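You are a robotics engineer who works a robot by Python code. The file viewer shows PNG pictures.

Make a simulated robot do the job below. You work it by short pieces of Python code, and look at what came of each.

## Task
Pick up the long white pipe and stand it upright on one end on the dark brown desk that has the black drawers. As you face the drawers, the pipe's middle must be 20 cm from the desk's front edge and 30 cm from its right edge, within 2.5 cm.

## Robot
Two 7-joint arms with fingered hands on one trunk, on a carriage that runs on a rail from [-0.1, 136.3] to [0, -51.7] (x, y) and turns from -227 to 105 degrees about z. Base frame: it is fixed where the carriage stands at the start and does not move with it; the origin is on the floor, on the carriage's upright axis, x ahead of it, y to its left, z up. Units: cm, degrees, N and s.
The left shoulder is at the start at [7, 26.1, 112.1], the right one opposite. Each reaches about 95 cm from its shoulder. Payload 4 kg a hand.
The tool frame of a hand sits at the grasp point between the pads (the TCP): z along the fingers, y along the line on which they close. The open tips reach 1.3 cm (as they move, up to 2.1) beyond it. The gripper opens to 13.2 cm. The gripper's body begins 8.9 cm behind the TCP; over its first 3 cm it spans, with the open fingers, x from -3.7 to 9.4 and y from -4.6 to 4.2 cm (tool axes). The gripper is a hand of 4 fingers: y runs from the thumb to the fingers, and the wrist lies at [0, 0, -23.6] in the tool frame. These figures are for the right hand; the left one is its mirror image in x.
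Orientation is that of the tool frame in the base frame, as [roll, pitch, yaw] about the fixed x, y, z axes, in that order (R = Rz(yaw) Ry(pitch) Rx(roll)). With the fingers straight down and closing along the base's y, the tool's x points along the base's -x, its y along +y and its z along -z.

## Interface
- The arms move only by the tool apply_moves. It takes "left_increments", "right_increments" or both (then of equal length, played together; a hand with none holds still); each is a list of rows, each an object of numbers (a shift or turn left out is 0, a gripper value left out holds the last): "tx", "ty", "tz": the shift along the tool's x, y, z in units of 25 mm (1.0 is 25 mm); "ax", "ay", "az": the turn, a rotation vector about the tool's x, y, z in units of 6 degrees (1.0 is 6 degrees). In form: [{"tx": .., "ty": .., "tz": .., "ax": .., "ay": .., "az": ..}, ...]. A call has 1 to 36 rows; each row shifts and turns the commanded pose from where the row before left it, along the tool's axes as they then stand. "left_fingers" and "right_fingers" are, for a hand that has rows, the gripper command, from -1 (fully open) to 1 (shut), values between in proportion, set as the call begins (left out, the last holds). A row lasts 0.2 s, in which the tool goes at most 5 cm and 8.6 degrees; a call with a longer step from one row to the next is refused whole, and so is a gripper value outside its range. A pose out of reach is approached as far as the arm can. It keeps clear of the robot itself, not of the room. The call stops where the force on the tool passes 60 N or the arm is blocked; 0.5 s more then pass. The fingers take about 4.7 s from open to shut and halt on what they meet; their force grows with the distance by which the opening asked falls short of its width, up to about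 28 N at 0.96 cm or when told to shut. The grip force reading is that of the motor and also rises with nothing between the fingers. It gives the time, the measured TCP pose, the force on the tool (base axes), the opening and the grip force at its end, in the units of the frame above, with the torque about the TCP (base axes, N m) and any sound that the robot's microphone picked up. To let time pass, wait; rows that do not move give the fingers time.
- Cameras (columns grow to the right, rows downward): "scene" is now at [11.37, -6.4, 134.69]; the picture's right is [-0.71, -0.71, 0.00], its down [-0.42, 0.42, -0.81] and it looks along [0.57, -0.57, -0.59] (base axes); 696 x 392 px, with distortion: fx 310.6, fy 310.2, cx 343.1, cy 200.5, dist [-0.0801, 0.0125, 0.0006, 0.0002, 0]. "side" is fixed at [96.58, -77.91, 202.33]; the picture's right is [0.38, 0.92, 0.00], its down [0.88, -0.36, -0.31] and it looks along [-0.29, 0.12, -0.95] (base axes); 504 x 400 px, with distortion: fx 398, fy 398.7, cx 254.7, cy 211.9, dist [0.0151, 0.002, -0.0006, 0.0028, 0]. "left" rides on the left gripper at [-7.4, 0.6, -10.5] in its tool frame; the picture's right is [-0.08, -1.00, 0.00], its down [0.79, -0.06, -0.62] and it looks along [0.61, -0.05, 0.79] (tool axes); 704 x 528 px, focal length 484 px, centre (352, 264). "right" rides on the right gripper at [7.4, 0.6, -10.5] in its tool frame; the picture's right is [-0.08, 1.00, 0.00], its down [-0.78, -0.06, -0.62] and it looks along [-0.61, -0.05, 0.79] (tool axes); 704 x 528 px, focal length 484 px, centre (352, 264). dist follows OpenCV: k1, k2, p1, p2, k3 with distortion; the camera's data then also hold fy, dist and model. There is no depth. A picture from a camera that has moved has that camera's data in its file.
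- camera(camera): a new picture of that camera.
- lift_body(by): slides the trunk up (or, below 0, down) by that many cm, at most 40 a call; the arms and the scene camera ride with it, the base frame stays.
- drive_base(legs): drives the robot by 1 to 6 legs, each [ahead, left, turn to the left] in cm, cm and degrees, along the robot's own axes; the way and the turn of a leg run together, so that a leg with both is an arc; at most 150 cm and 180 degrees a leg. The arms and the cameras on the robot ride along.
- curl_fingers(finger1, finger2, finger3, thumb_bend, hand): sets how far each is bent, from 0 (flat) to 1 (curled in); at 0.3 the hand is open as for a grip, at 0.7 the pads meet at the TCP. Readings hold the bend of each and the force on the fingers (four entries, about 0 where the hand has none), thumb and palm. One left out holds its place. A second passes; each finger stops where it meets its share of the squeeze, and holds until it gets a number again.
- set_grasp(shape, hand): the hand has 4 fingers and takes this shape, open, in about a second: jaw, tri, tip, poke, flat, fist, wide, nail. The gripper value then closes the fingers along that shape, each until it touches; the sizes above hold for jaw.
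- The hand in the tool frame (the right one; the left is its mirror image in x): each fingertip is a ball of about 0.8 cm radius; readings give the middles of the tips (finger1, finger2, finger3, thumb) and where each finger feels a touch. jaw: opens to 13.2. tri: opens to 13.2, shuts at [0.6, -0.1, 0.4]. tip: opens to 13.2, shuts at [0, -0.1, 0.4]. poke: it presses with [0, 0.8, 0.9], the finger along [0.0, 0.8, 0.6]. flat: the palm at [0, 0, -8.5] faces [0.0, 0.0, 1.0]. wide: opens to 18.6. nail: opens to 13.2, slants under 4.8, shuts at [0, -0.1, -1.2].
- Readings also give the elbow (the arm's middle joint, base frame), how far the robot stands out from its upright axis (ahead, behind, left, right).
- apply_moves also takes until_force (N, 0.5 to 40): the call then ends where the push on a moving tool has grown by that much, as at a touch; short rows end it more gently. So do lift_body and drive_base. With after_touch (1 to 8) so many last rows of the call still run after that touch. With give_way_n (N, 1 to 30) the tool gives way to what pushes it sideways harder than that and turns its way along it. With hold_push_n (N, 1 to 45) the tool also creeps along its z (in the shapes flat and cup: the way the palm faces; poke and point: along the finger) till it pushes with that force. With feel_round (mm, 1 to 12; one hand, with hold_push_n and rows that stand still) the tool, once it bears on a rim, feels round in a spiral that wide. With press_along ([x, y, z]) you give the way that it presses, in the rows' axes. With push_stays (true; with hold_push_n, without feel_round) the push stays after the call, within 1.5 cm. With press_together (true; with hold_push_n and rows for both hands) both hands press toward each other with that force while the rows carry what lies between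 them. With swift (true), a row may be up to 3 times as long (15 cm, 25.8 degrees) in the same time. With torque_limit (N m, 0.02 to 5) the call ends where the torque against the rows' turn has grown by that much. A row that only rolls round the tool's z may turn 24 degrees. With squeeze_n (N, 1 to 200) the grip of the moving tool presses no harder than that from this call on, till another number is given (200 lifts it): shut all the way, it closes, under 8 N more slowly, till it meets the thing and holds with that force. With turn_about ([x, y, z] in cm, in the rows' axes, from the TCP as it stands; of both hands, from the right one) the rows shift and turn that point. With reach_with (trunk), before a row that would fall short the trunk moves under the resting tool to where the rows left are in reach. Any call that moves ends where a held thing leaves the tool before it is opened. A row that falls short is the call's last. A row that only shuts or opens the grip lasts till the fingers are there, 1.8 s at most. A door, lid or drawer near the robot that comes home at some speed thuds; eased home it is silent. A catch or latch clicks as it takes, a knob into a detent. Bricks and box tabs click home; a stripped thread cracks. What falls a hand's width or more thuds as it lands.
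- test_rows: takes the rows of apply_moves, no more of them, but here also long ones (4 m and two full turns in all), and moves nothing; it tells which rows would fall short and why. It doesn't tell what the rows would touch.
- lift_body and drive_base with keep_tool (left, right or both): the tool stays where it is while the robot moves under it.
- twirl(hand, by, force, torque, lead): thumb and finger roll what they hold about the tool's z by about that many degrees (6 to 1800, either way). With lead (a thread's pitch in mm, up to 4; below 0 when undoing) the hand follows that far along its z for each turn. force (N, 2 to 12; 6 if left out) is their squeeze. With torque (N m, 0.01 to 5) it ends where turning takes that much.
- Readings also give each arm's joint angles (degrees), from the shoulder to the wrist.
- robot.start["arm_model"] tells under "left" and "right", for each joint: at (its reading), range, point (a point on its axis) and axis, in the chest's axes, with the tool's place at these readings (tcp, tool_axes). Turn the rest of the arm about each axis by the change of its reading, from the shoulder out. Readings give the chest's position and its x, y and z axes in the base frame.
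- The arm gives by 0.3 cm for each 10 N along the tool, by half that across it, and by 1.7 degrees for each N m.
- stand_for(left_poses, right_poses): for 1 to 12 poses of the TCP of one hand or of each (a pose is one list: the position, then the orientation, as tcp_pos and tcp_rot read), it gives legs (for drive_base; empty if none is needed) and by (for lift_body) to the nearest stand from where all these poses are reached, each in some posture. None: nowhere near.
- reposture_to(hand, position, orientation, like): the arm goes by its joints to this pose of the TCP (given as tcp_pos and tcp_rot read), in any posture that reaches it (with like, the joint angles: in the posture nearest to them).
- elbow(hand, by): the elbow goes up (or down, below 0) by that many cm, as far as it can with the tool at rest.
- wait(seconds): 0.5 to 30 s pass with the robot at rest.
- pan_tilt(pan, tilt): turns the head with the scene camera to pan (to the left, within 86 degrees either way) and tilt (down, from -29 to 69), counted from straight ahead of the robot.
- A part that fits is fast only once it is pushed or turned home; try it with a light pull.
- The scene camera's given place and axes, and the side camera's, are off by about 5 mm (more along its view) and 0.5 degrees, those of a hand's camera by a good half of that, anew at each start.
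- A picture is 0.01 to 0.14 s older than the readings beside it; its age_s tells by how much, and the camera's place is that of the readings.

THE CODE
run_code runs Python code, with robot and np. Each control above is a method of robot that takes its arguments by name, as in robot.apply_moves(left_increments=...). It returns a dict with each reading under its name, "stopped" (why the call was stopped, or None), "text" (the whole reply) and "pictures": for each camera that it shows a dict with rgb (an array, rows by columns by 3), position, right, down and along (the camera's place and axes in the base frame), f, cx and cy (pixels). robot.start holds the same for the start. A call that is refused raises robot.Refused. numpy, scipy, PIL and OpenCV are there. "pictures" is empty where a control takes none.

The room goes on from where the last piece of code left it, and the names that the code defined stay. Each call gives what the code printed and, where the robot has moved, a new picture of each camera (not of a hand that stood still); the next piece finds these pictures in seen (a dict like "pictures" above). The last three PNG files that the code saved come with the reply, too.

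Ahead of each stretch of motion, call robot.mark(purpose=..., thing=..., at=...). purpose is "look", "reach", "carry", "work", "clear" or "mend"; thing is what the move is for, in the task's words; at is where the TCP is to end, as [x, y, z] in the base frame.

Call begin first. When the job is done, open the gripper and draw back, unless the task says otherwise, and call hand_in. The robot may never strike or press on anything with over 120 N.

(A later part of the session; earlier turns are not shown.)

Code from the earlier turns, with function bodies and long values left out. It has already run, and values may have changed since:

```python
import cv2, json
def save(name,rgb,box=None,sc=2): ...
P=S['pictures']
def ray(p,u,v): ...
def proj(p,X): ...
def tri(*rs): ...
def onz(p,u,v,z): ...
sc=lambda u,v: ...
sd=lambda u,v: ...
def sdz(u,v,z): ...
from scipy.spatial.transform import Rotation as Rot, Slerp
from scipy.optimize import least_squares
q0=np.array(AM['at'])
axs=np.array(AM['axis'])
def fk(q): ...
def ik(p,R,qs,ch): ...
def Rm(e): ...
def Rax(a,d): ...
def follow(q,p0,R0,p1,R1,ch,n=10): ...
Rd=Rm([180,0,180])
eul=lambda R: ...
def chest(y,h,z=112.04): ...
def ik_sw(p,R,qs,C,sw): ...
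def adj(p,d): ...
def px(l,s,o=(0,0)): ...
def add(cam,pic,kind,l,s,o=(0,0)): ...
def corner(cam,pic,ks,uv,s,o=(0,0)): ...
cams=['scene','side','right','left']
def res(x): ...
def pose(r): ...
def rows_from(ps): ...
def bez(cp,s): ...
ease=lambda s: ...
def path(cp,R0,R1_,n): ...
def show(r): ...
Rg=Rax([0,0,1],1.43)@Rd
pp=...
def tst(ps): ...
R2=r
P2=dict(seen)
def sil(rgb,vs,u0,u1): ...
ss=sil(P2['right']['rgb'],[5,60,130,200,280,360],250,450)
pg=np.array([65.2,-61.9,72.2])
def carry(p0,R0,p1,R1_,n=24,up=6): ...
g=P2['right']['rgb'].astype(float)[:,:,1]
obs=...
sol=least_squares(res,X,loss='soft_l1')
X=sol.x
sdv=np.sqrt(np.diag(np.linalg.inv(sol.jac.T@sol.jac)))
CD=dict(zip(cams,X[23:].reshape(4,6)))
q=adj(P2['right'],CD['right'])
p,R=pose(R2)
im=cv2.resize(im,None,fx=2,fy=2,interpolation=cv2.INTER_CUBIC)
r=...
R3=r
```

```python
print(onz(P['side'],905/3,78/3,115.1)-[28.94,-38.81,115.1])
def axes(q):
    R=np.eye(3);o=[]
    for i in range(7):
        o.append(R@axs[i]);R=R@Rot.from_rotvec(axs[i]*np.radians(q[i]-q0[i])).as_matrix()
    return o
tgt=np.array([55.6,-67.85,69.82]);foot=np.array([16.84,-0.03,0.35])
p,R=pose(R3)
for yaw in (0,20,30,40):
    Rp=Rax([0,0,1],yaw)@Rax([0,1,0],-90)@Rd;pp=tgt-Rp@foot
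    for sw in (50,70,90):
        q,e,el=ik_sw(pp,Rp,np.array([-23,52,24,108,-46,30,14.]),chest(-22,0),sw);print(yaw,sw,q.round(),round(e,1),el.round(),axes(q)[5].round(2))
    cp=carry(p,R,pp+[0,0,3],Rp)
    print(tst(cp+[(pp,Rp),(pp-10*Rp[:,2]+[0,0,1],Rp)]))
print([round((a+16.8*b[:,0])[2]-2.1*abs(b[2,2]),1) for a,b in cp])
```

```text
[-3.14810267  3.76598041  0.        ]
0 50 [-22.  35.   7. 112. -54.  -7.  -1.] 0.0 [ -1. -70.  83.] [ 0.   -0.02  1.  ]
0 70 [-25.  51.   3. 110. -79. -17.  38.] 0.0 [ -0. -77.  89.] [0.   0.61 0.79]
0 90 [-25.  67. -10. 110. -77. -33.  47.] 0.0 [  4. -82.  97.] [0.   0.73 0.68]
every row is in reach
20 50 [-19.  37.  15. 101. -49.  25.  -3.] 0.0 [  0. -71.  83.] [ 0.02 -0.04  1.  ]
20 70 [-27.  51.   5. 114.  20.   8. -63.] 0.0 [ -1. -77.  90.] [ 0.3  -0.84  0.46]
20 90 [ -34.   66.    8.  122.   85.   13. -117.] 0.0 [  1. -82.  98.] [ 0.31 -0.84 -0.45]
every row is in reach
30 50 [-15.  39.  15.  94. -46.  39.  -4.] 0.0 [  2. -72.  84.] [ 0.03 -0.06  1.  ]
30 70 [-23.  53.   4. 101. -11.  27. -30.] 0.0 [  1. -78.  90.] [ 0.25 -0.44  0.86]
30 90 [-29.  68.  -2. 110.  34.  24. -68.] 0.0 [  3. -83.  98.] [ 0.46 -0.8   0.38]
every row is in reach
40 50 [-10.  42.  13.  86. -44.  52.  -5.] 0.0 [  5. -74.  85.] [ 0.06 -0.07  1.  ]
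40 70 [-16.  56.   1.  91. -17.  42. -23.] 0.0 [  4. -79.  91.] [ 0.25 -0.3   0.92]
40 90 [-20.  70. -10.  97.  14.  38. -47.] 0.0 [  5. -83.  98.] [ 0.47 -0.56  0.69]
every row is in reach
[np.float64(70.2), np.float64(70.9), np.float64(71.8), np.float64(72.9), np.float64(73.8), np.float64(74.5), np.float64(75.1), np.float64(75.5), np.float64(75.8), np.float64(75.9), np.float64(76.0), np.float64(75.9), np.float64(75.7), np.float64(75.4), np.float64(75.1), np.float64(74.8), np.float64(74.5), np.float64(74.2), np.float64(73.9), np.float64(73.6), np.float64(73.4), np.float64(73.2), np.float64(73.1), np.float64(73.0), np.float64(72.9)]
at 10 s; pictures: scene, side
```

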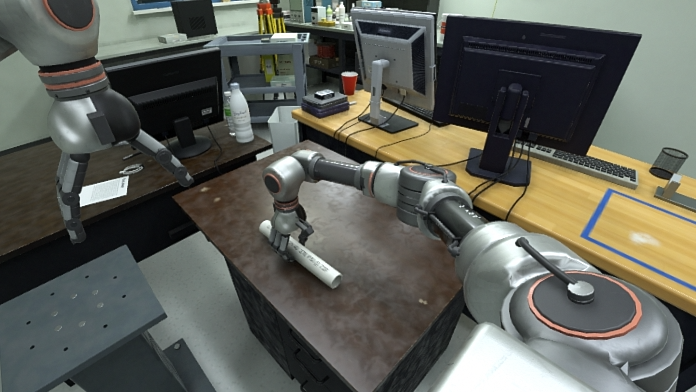

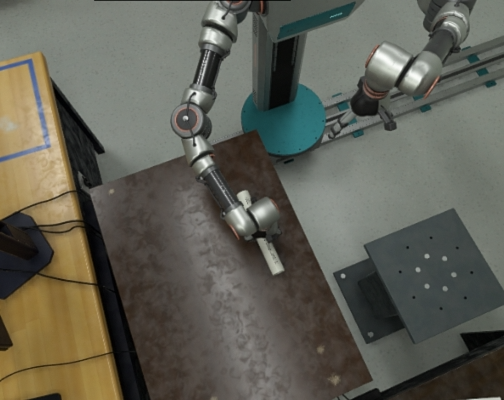

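```python
Rp=Rax([0,0,1],35)@Rax([0,1,0],-90)@Rd;pp=tgt-Rp@foot
cp=carry(p,R,pp+[0,0,3],Rp)
t=tst(cp+[(pp,Rp),(pp-10*Rp[:,2]+[0,0,1],Rp)]);print(t)
if t.startswith('every'):
    robot.mark(purpose="carry",thing="long white pipe",at=[float(v) for v in pp])
    r=robot.apply_moves(right_increments=rows_from(cp))
    show(r);R4=r
```

```text
every row is in reach
stopped: None
time_s: 16.1
right_tcp_pos: [55.31, -68.11, 89.69]
right_tcp_rot: [45.4, 89.7, 80.3]
right_contact_force: [-0.4, -0.3, -1.6]
right_ft_torque: [0.01, -0.04, 0.0]
right_grip_width: 3.7
right_grasp_force: 21.8
right_shape: jaw
right_bend: [0.6, 0.6, 0.6, 0.58]
right_finger forces: [7.0, 7.0, 7.1, 0.1, 20.7, 0.0]
right_fingertips: [[2.3, 2.53, 0.48], [0.03, 2.53, 0.48], [-2.25, 2.49, 0.47], [0.0, -2.81, 0.34]]
right_touch: [[2.3, 1.98, 0.49], [0.04, 2.03, 0.41], [-2.34, 2.01, 0.46], [-0.02, -2.26, 0.36]]
right_joint angles: [-14.1, 44.0, 14.9, 93.6, -43.0, 43.1, -1.5]
right_elbow: [3.67, -74.33, 85.62]
right joints allow a turn about the tool's z of: [250.0, -180.0]
trunk travel left (down, up): [-59.8, 34.2]
robot x, y, heading: [-0.04, -22.19, -0.0]
stands out: [66.8, 21.8, 179.3, 64.9]
chest position: [0.07, -21.99, 112.02]
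chest axes: [[1.0, -0.0015, -0.0002], [0.0015, 1.0, 0.0001], [0.0002, -0.0001, 1.0]]
head pan, tilt: [-45.1, 36.1]
at 16 s; pictures: scene, right, side
```

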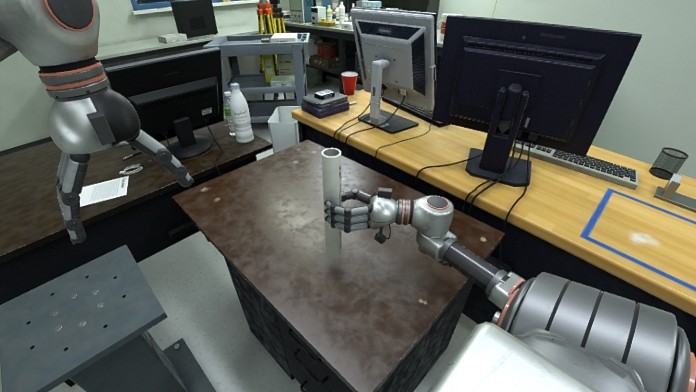

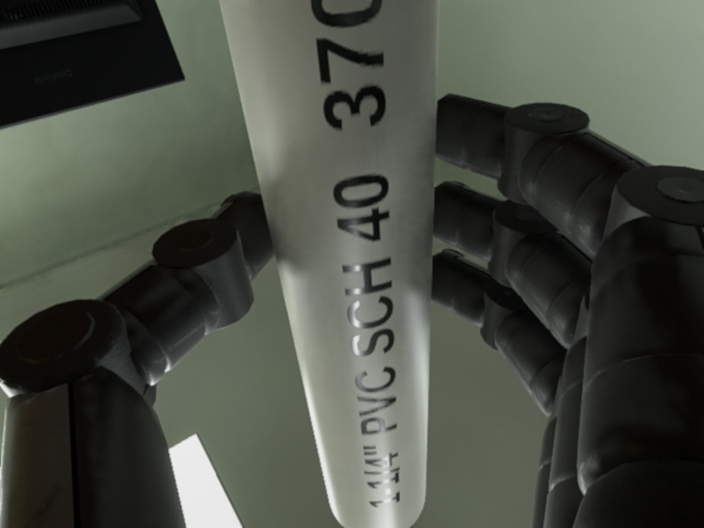

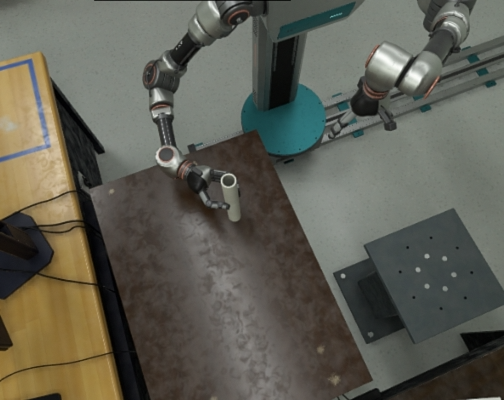

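```python
P4=dict(seen);p,R=pose(R4);print(R[:,0].round(4),p+R@foot)
def overlay(pic,cam,base,box,s,name,L=30.52):
    q=adj(pic[cam],CD[cam]);im=cv2.resize(pic[cam]['rgb'][box[1]:box[3],box[0]:box[2]],None,fx=s,fy=s,interpolation=cv2.INTER_CUBIC)
    a=np.linspace(0,2*np.pi,24)
    for h in (0,L):
        uv=(proj(q,np.c_[base[0]+2.12*np.cos(a),base[1]+2.12*np.sin(a),base[2]+h+0*a])+.5-box[:2])*s
        for u in uv: cv2.circle(im,tuple(int(v) for v in u),2,(255,0,0),-1)
    save(name,im,sc=1)
overlay(P4,'scene',tgt+[0,0,3],(290,135,400,270),7,'a.png')
overlay(P4,'side',tgt+[0,0,3],(195,160,265,235),12,'b.png')
```

```text
[ 9.0e-04  5.2e-03 -1.0e+00] [ 55.62907333 -67.84744348  72.85140575]
at 16 s; pictures: a.png, b.png
```

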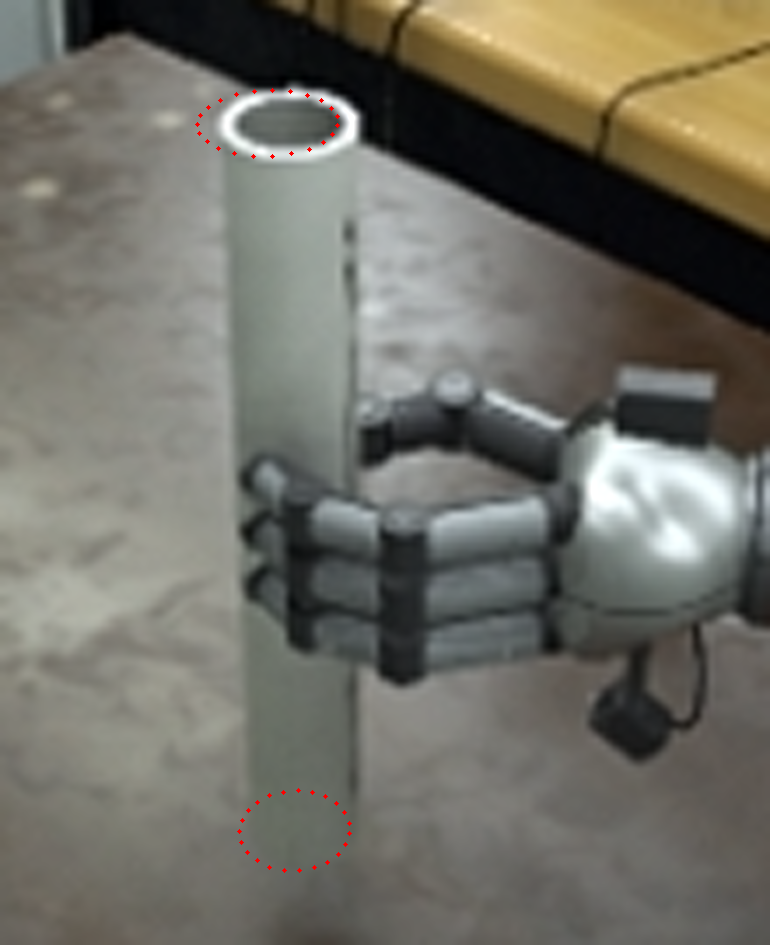

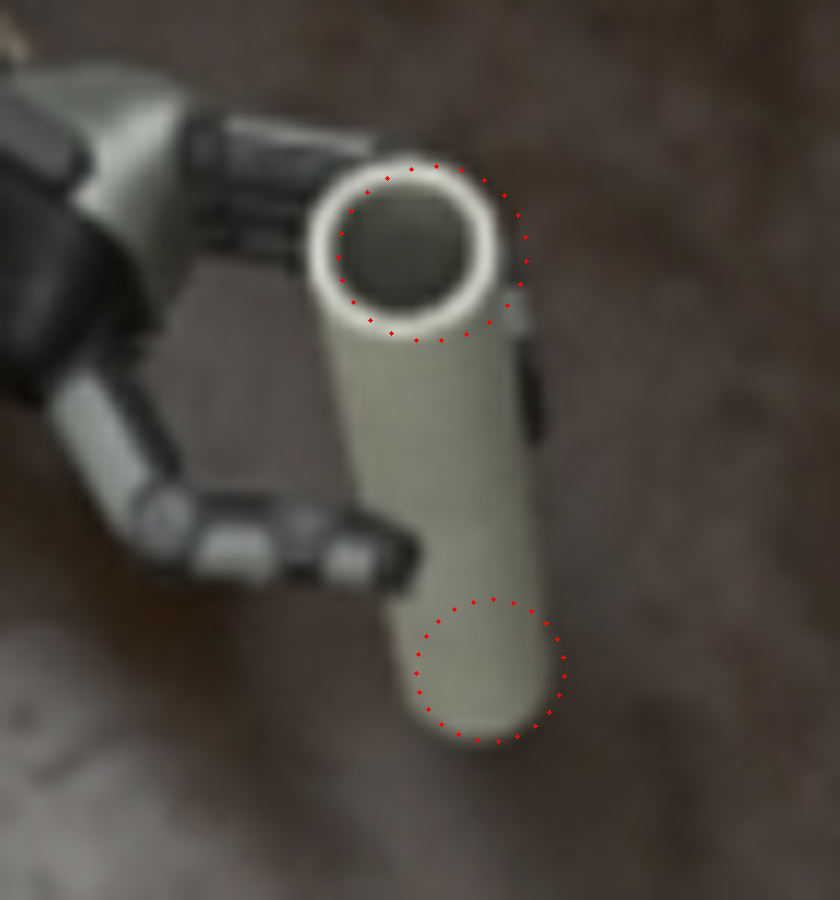

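```python
robot.mark(purpose="carry",thing="long white pipe",at=[55.5,-67.75,86.66])
ps=[(p,R),(p+[0.1,0.18,-0.5],R),(p+[0.2,0.35,-1.0],Rp)]+[(p+[0.2,0.35,-d],Rp) for d in (1.5,2.0,2.3,2.5,2.65,2.8,2.95,3.1,3.25,3.4,3.55,3.7,3.85,4.0)]
r=robot.apply_moves(right_increments=rows_from(ps),until_force=2.5)
show(r);R5=r;print(pose(r)[1][:,0])
```

```text
stopped: stopped in row 12 (right hand): the force on the tool changed by as much as was asked; the commanded pose now lies on the row's line, as far along as the tool got
time_s: 19.0
right_tcp_pos: [55.57, -67.78, 86.75]
right_tcp_rot: [55.4, 89.7, 90.3]
right_contact_force: [-0.7, -0.4, -0.3]
right_ft_torque: [-0.01, 0.02, -0.01]
right_grip_width: 3.7
right_grasp_force: 22.0
right_shape: jaw
right_bend: [0.6, 0.6, 0.6, 0.58]
right_finger forces: [7.0, 7.0, 7.3, 0.0, 21.0, 0.0]
right_fingertips: [[2.3, 2.53, 0.48], [0.03, 2.53, 0.48], [-2.25, 2.49, 0.47], [0.0, -2.81, 0.34]]
right_touch: [[2.35, 2.0, 0.39], [0.0, 1.97, 0.45], [-2.4, 1.99, 0.42], [0.01, -2.17, 0.33]]
right_joint angles: [-12.9, 41.4, 13.1, 90.5, -43.1, 44.6, -5.2]
right_elbow: [3.6, -73.17, 84.52]
right joints allow a turn about the tool's z of: [250.0, -180.0]
trunk travel left (down, up): [-59.8, 34.2]
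robot x, y, heading: [-0.04, -22.19, -0.0]
stands out: [66.7, 21.8, 179.3, 64.8]
chest position: [0.04, -21.97, 112.01]
chest axes: [[1.0, -0.0016, 0.0001], [0.0016, 1.0, -0.0001], [-0.0001, 0.0001, 1.0]]
head pan, tilt: [-45.1, 36.1]
stopped in row 12 (right hand): the force on the tool changed by as much as was asked; the commanded pose now lies on the row's line, as far along as the tool got
[-2.74153172e-05  5.23589206e-03 -9.99986292e-01]
at 19 s; pictures: scene, right, side
```

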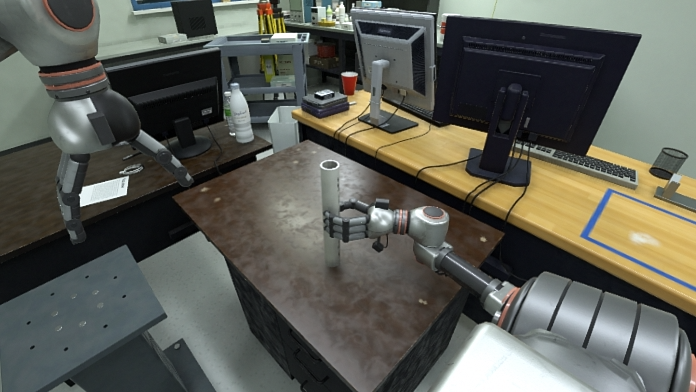

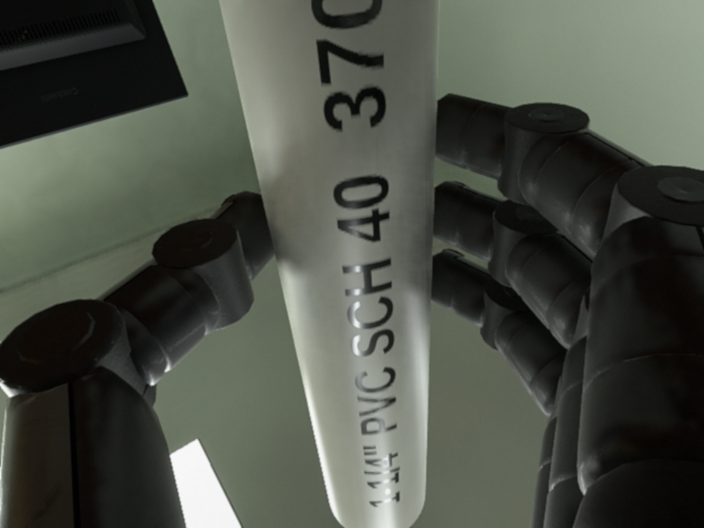

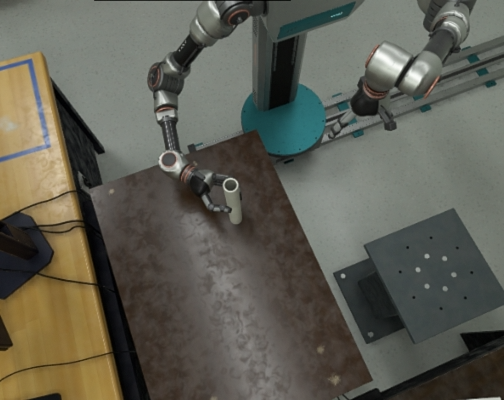

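```python
p,R=pose(R5)
back=p-13*R[:,2]+[0,0,3]
robot.mark(purpose="clear",thing="long white pipe",at=[float(v) for v in back])
r=robot.apply_moves(right_increments=[{}],right_fingers=-0.4)
show(r);R6=r
P6=r['pictures']
overlay(P6,'scene',tgt+[0,0,0.05],(290,145,400,280),7,'a.png')
overlay(P6,'side',tgt+[0,0,0.05],(195,160,265,235),12,'b.png')
save('c.png',P6['right']['rgb'],sc=1)
p,R=pose(R6)
ret=path([p,p-7*R[:,2],back],R,R,7);print(tst(ret))
```

```text
stopped: None
time_s: 21.4
right_tcp_pos: [55.52, -67.72, 86.62]
right_tcp_rot: [53.5, 89.7, 88.4]
right_contact_force: [-0.2, 0.8, -1.3]
right_mean force: [-0.03, 0.14, 0.03]
right_ft_torque: [-0.01, -0.02, 0.02]
right_grip_width: 9.09
right_grasp_force: 0.1
right_shape: jaw
right_bend: [0.42, 0.42, 0.42, 0.43]
right_finger forces: [0.0, 0.0, 0.0, 0.0, 0.1, 0.0]
right_fingertips: [[2.25, 5.4, 0.52], [-0.03, 5.42, 0.51], [-2.28, 5.45, 0.48], [-0.03, -5.47, 0.47]]
right_joint angles: [-13.0, 41.3, 13.1, 90.5, -43.1, 44.6, -5.4]
right_elbow: [3.66, -73.26, 84.77]
right joints allow a turn about the tool's z of: [250.0, -180.0]
trunk travel left (down, up): [-59.8, 34.2]
robot x, y, heading: [-0.04, -22.19, -0.0]
stands out: [66.8, 21.8, 179.3, 64.7]
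chest position: [0.05, -21.98, 112.02]
chest axes: [[1.0, -0.0016, 0.0], [0.0016, 1.0, 0.0], [0.0, 0.0, 1.0]]
head pan, tilt: [-45.1, 36.1]
Traceback (most recent call last):
  File "code19", line 8, in <module>
    overlay(P6,'scene',tgt+[0,0,0.05],(290,145,400,280),7,'a.png')
    ~~~~~~~^^^^^^^^^^^^^^^^^^^^^^^^^^^^^^^^^^^^^^^^^^^^^^^^^^^^^^^
  File "code17", line 4, in overlay
    q=adj(pic[cam],CD[cam]);im=cv2.resize(pic[cam]['rgb'][box[1]:box[3],box[0]:box[2]],None,fx=s,fy=s,interpolation=cv2.INTER_CUBIC)
          ~~~^^^^^
KeyError: 'scene'
at 21 s; pictures: scene, right, side
```

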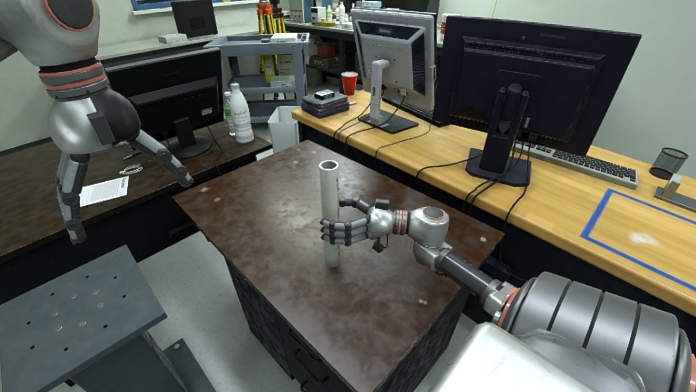

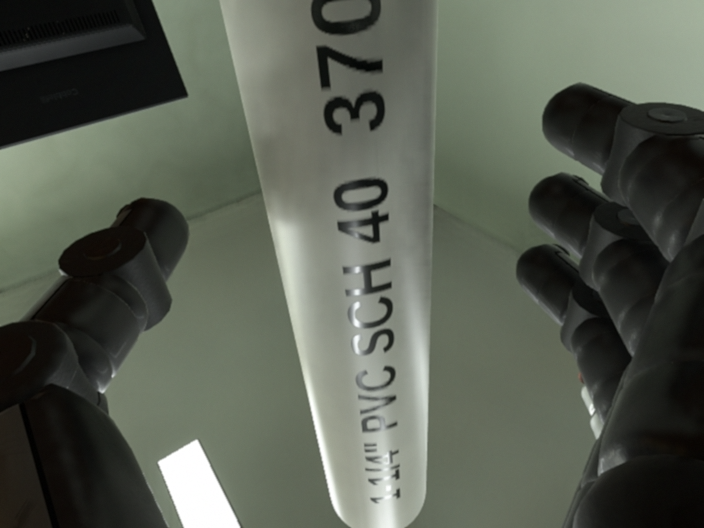

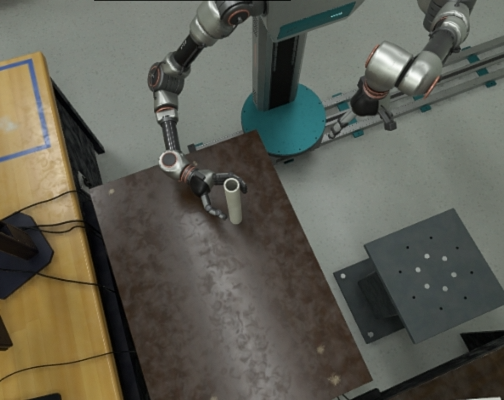

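```python
p,R=pose(R6);back=p-15*R[:,2]+[0,0,3]
ret=path([p,p-8*R[:,2],back],R,R,8);t=tst(ret);print(t)
if t.startswith('every'):
    robot.mark(purpose="clear",thing="long white pipe",at=[float(v) for v in back])
    r=robot.apply_moves(right_increments=rows_from(ret),right_fingers=-1)
    show(r);R7=r
```

```text
every row is in reach
stopped: None
time_s: 23.4
right_tcp_pos: [43.23, -76.58, 89.72]
right_tcp_rot: [62.7, 89.7, 97.8]
right_contact_force: [1.0, 0.4, -0.1]
right_ft_torque: [-0.01, 0.04, 0.0]
right_grip_width: 13.2
right_grasp_force: 0.0
right_shape: jaw
right_bend: [0.29, 0.3, 0.3, 0.26]
right_finger forces: [0.0, 0.1, 0.1, 0.1, 0.0, 0.0]
right_fingertips: [[2.25, 7.33, 0.54], [-0.04, 7.39, 0.59], [-2.29, 7.41, 0.53], [0.02, -7.58, 0.43]]
right_joint angles: [-33.2, 41.5, 35.3, 93.1, -36.1, 58.6, -6.1]
right_elbow: [-5.61, -74.36, 88.36]
right joints allow a turn about the tool's z of: [210.0, -180.0]
trunk travel left (down, up): [-59.8, 34.2]
robot x, y, heading: [-0.04, -22.19, -0.0]
stands out: [66.7, 21.8, 179.3, 73.5]
chest position: [0.04, -21.98, 112.02]
chest axes: [[1.0, -0.0015, 0.0001], [0.0015, 1.0, 0.0], [-0.0001, 0.0, 1.0]]
head pan, tilt: [-45.1, 36.1]
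at 23 s; pictures: scene, right, side
```

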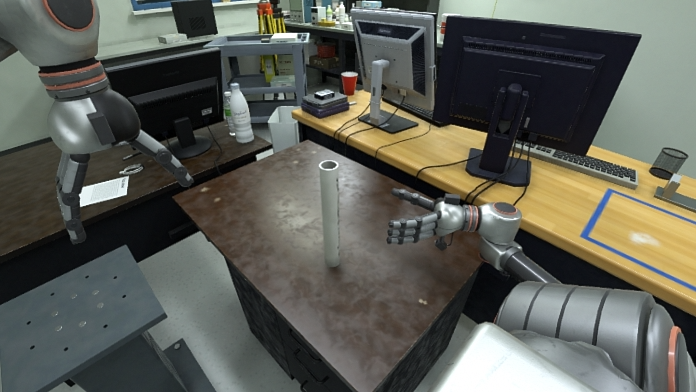

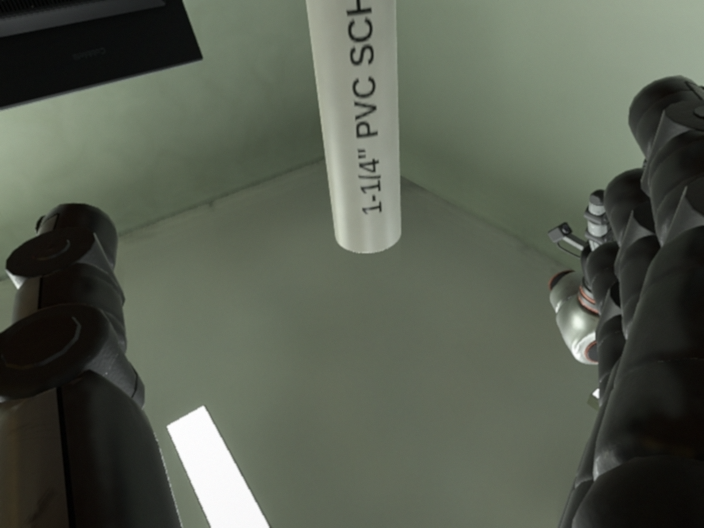

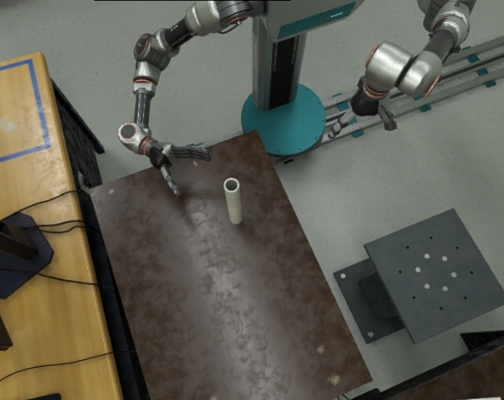

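```python
P7=dict(seen)
overlay(P7,'scene',tgt+[0,0,0.05],(290,145,400,280),6,'a.png')
overlay(P7,'side',tgt+[0,0,0.05],(195,160,265,235),10,'b.png')
from scipy import ndimage as ni
rs=[]
for cam,(u,v) in (('scene',(329,165)),('side',(231,185))):
    g=P7[cam]['rgb'].astype(float).mean(2);lab,_=ni.label(g<150);m=lab==lab[v,u]
    cy,cx=ni.center_of_mass(m);print(cam,m.sum(),cx,cy);rs.append(ray(adj(P7[cam],CD[cam]),cx,cy))
T,e=tri(*rs);print(T,e,'from right edge',T[0]-X[1],'from front edge',X[2]-T[1])
```

```text
scene 92 328.4673913043478 164.72826086956522
side 113 231.0 184.91150442477877
[ 55.56 -67.89 100.24] [0.01, 0.01] from right edge 29.975137086897966 from front edge 20.060543001278788
at 23 s; pictures: a.png, b.png
```

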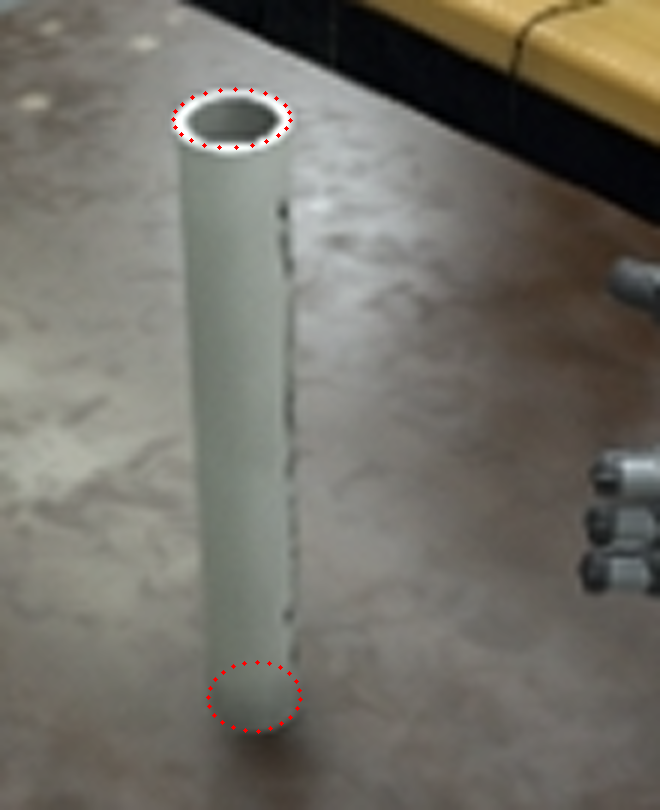

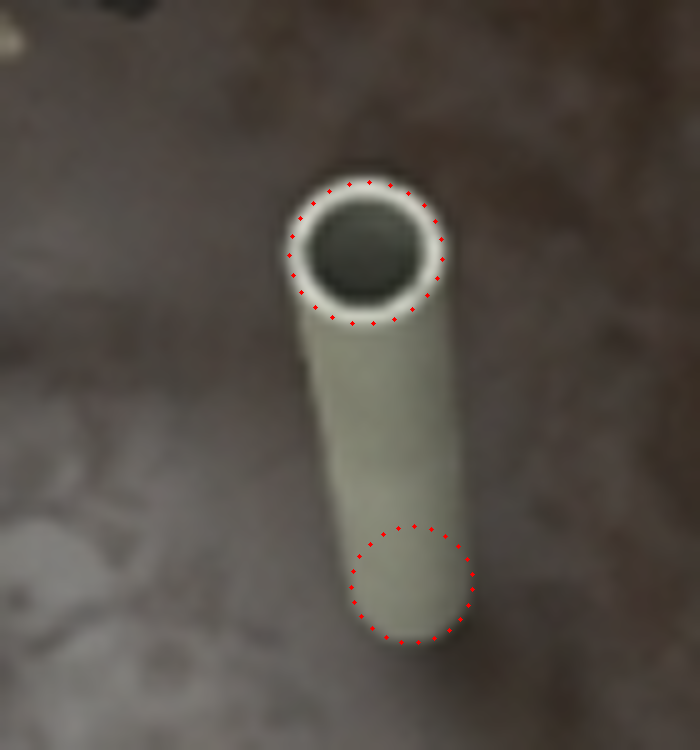

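Request:
hand_in()

```text
Handed in.
```

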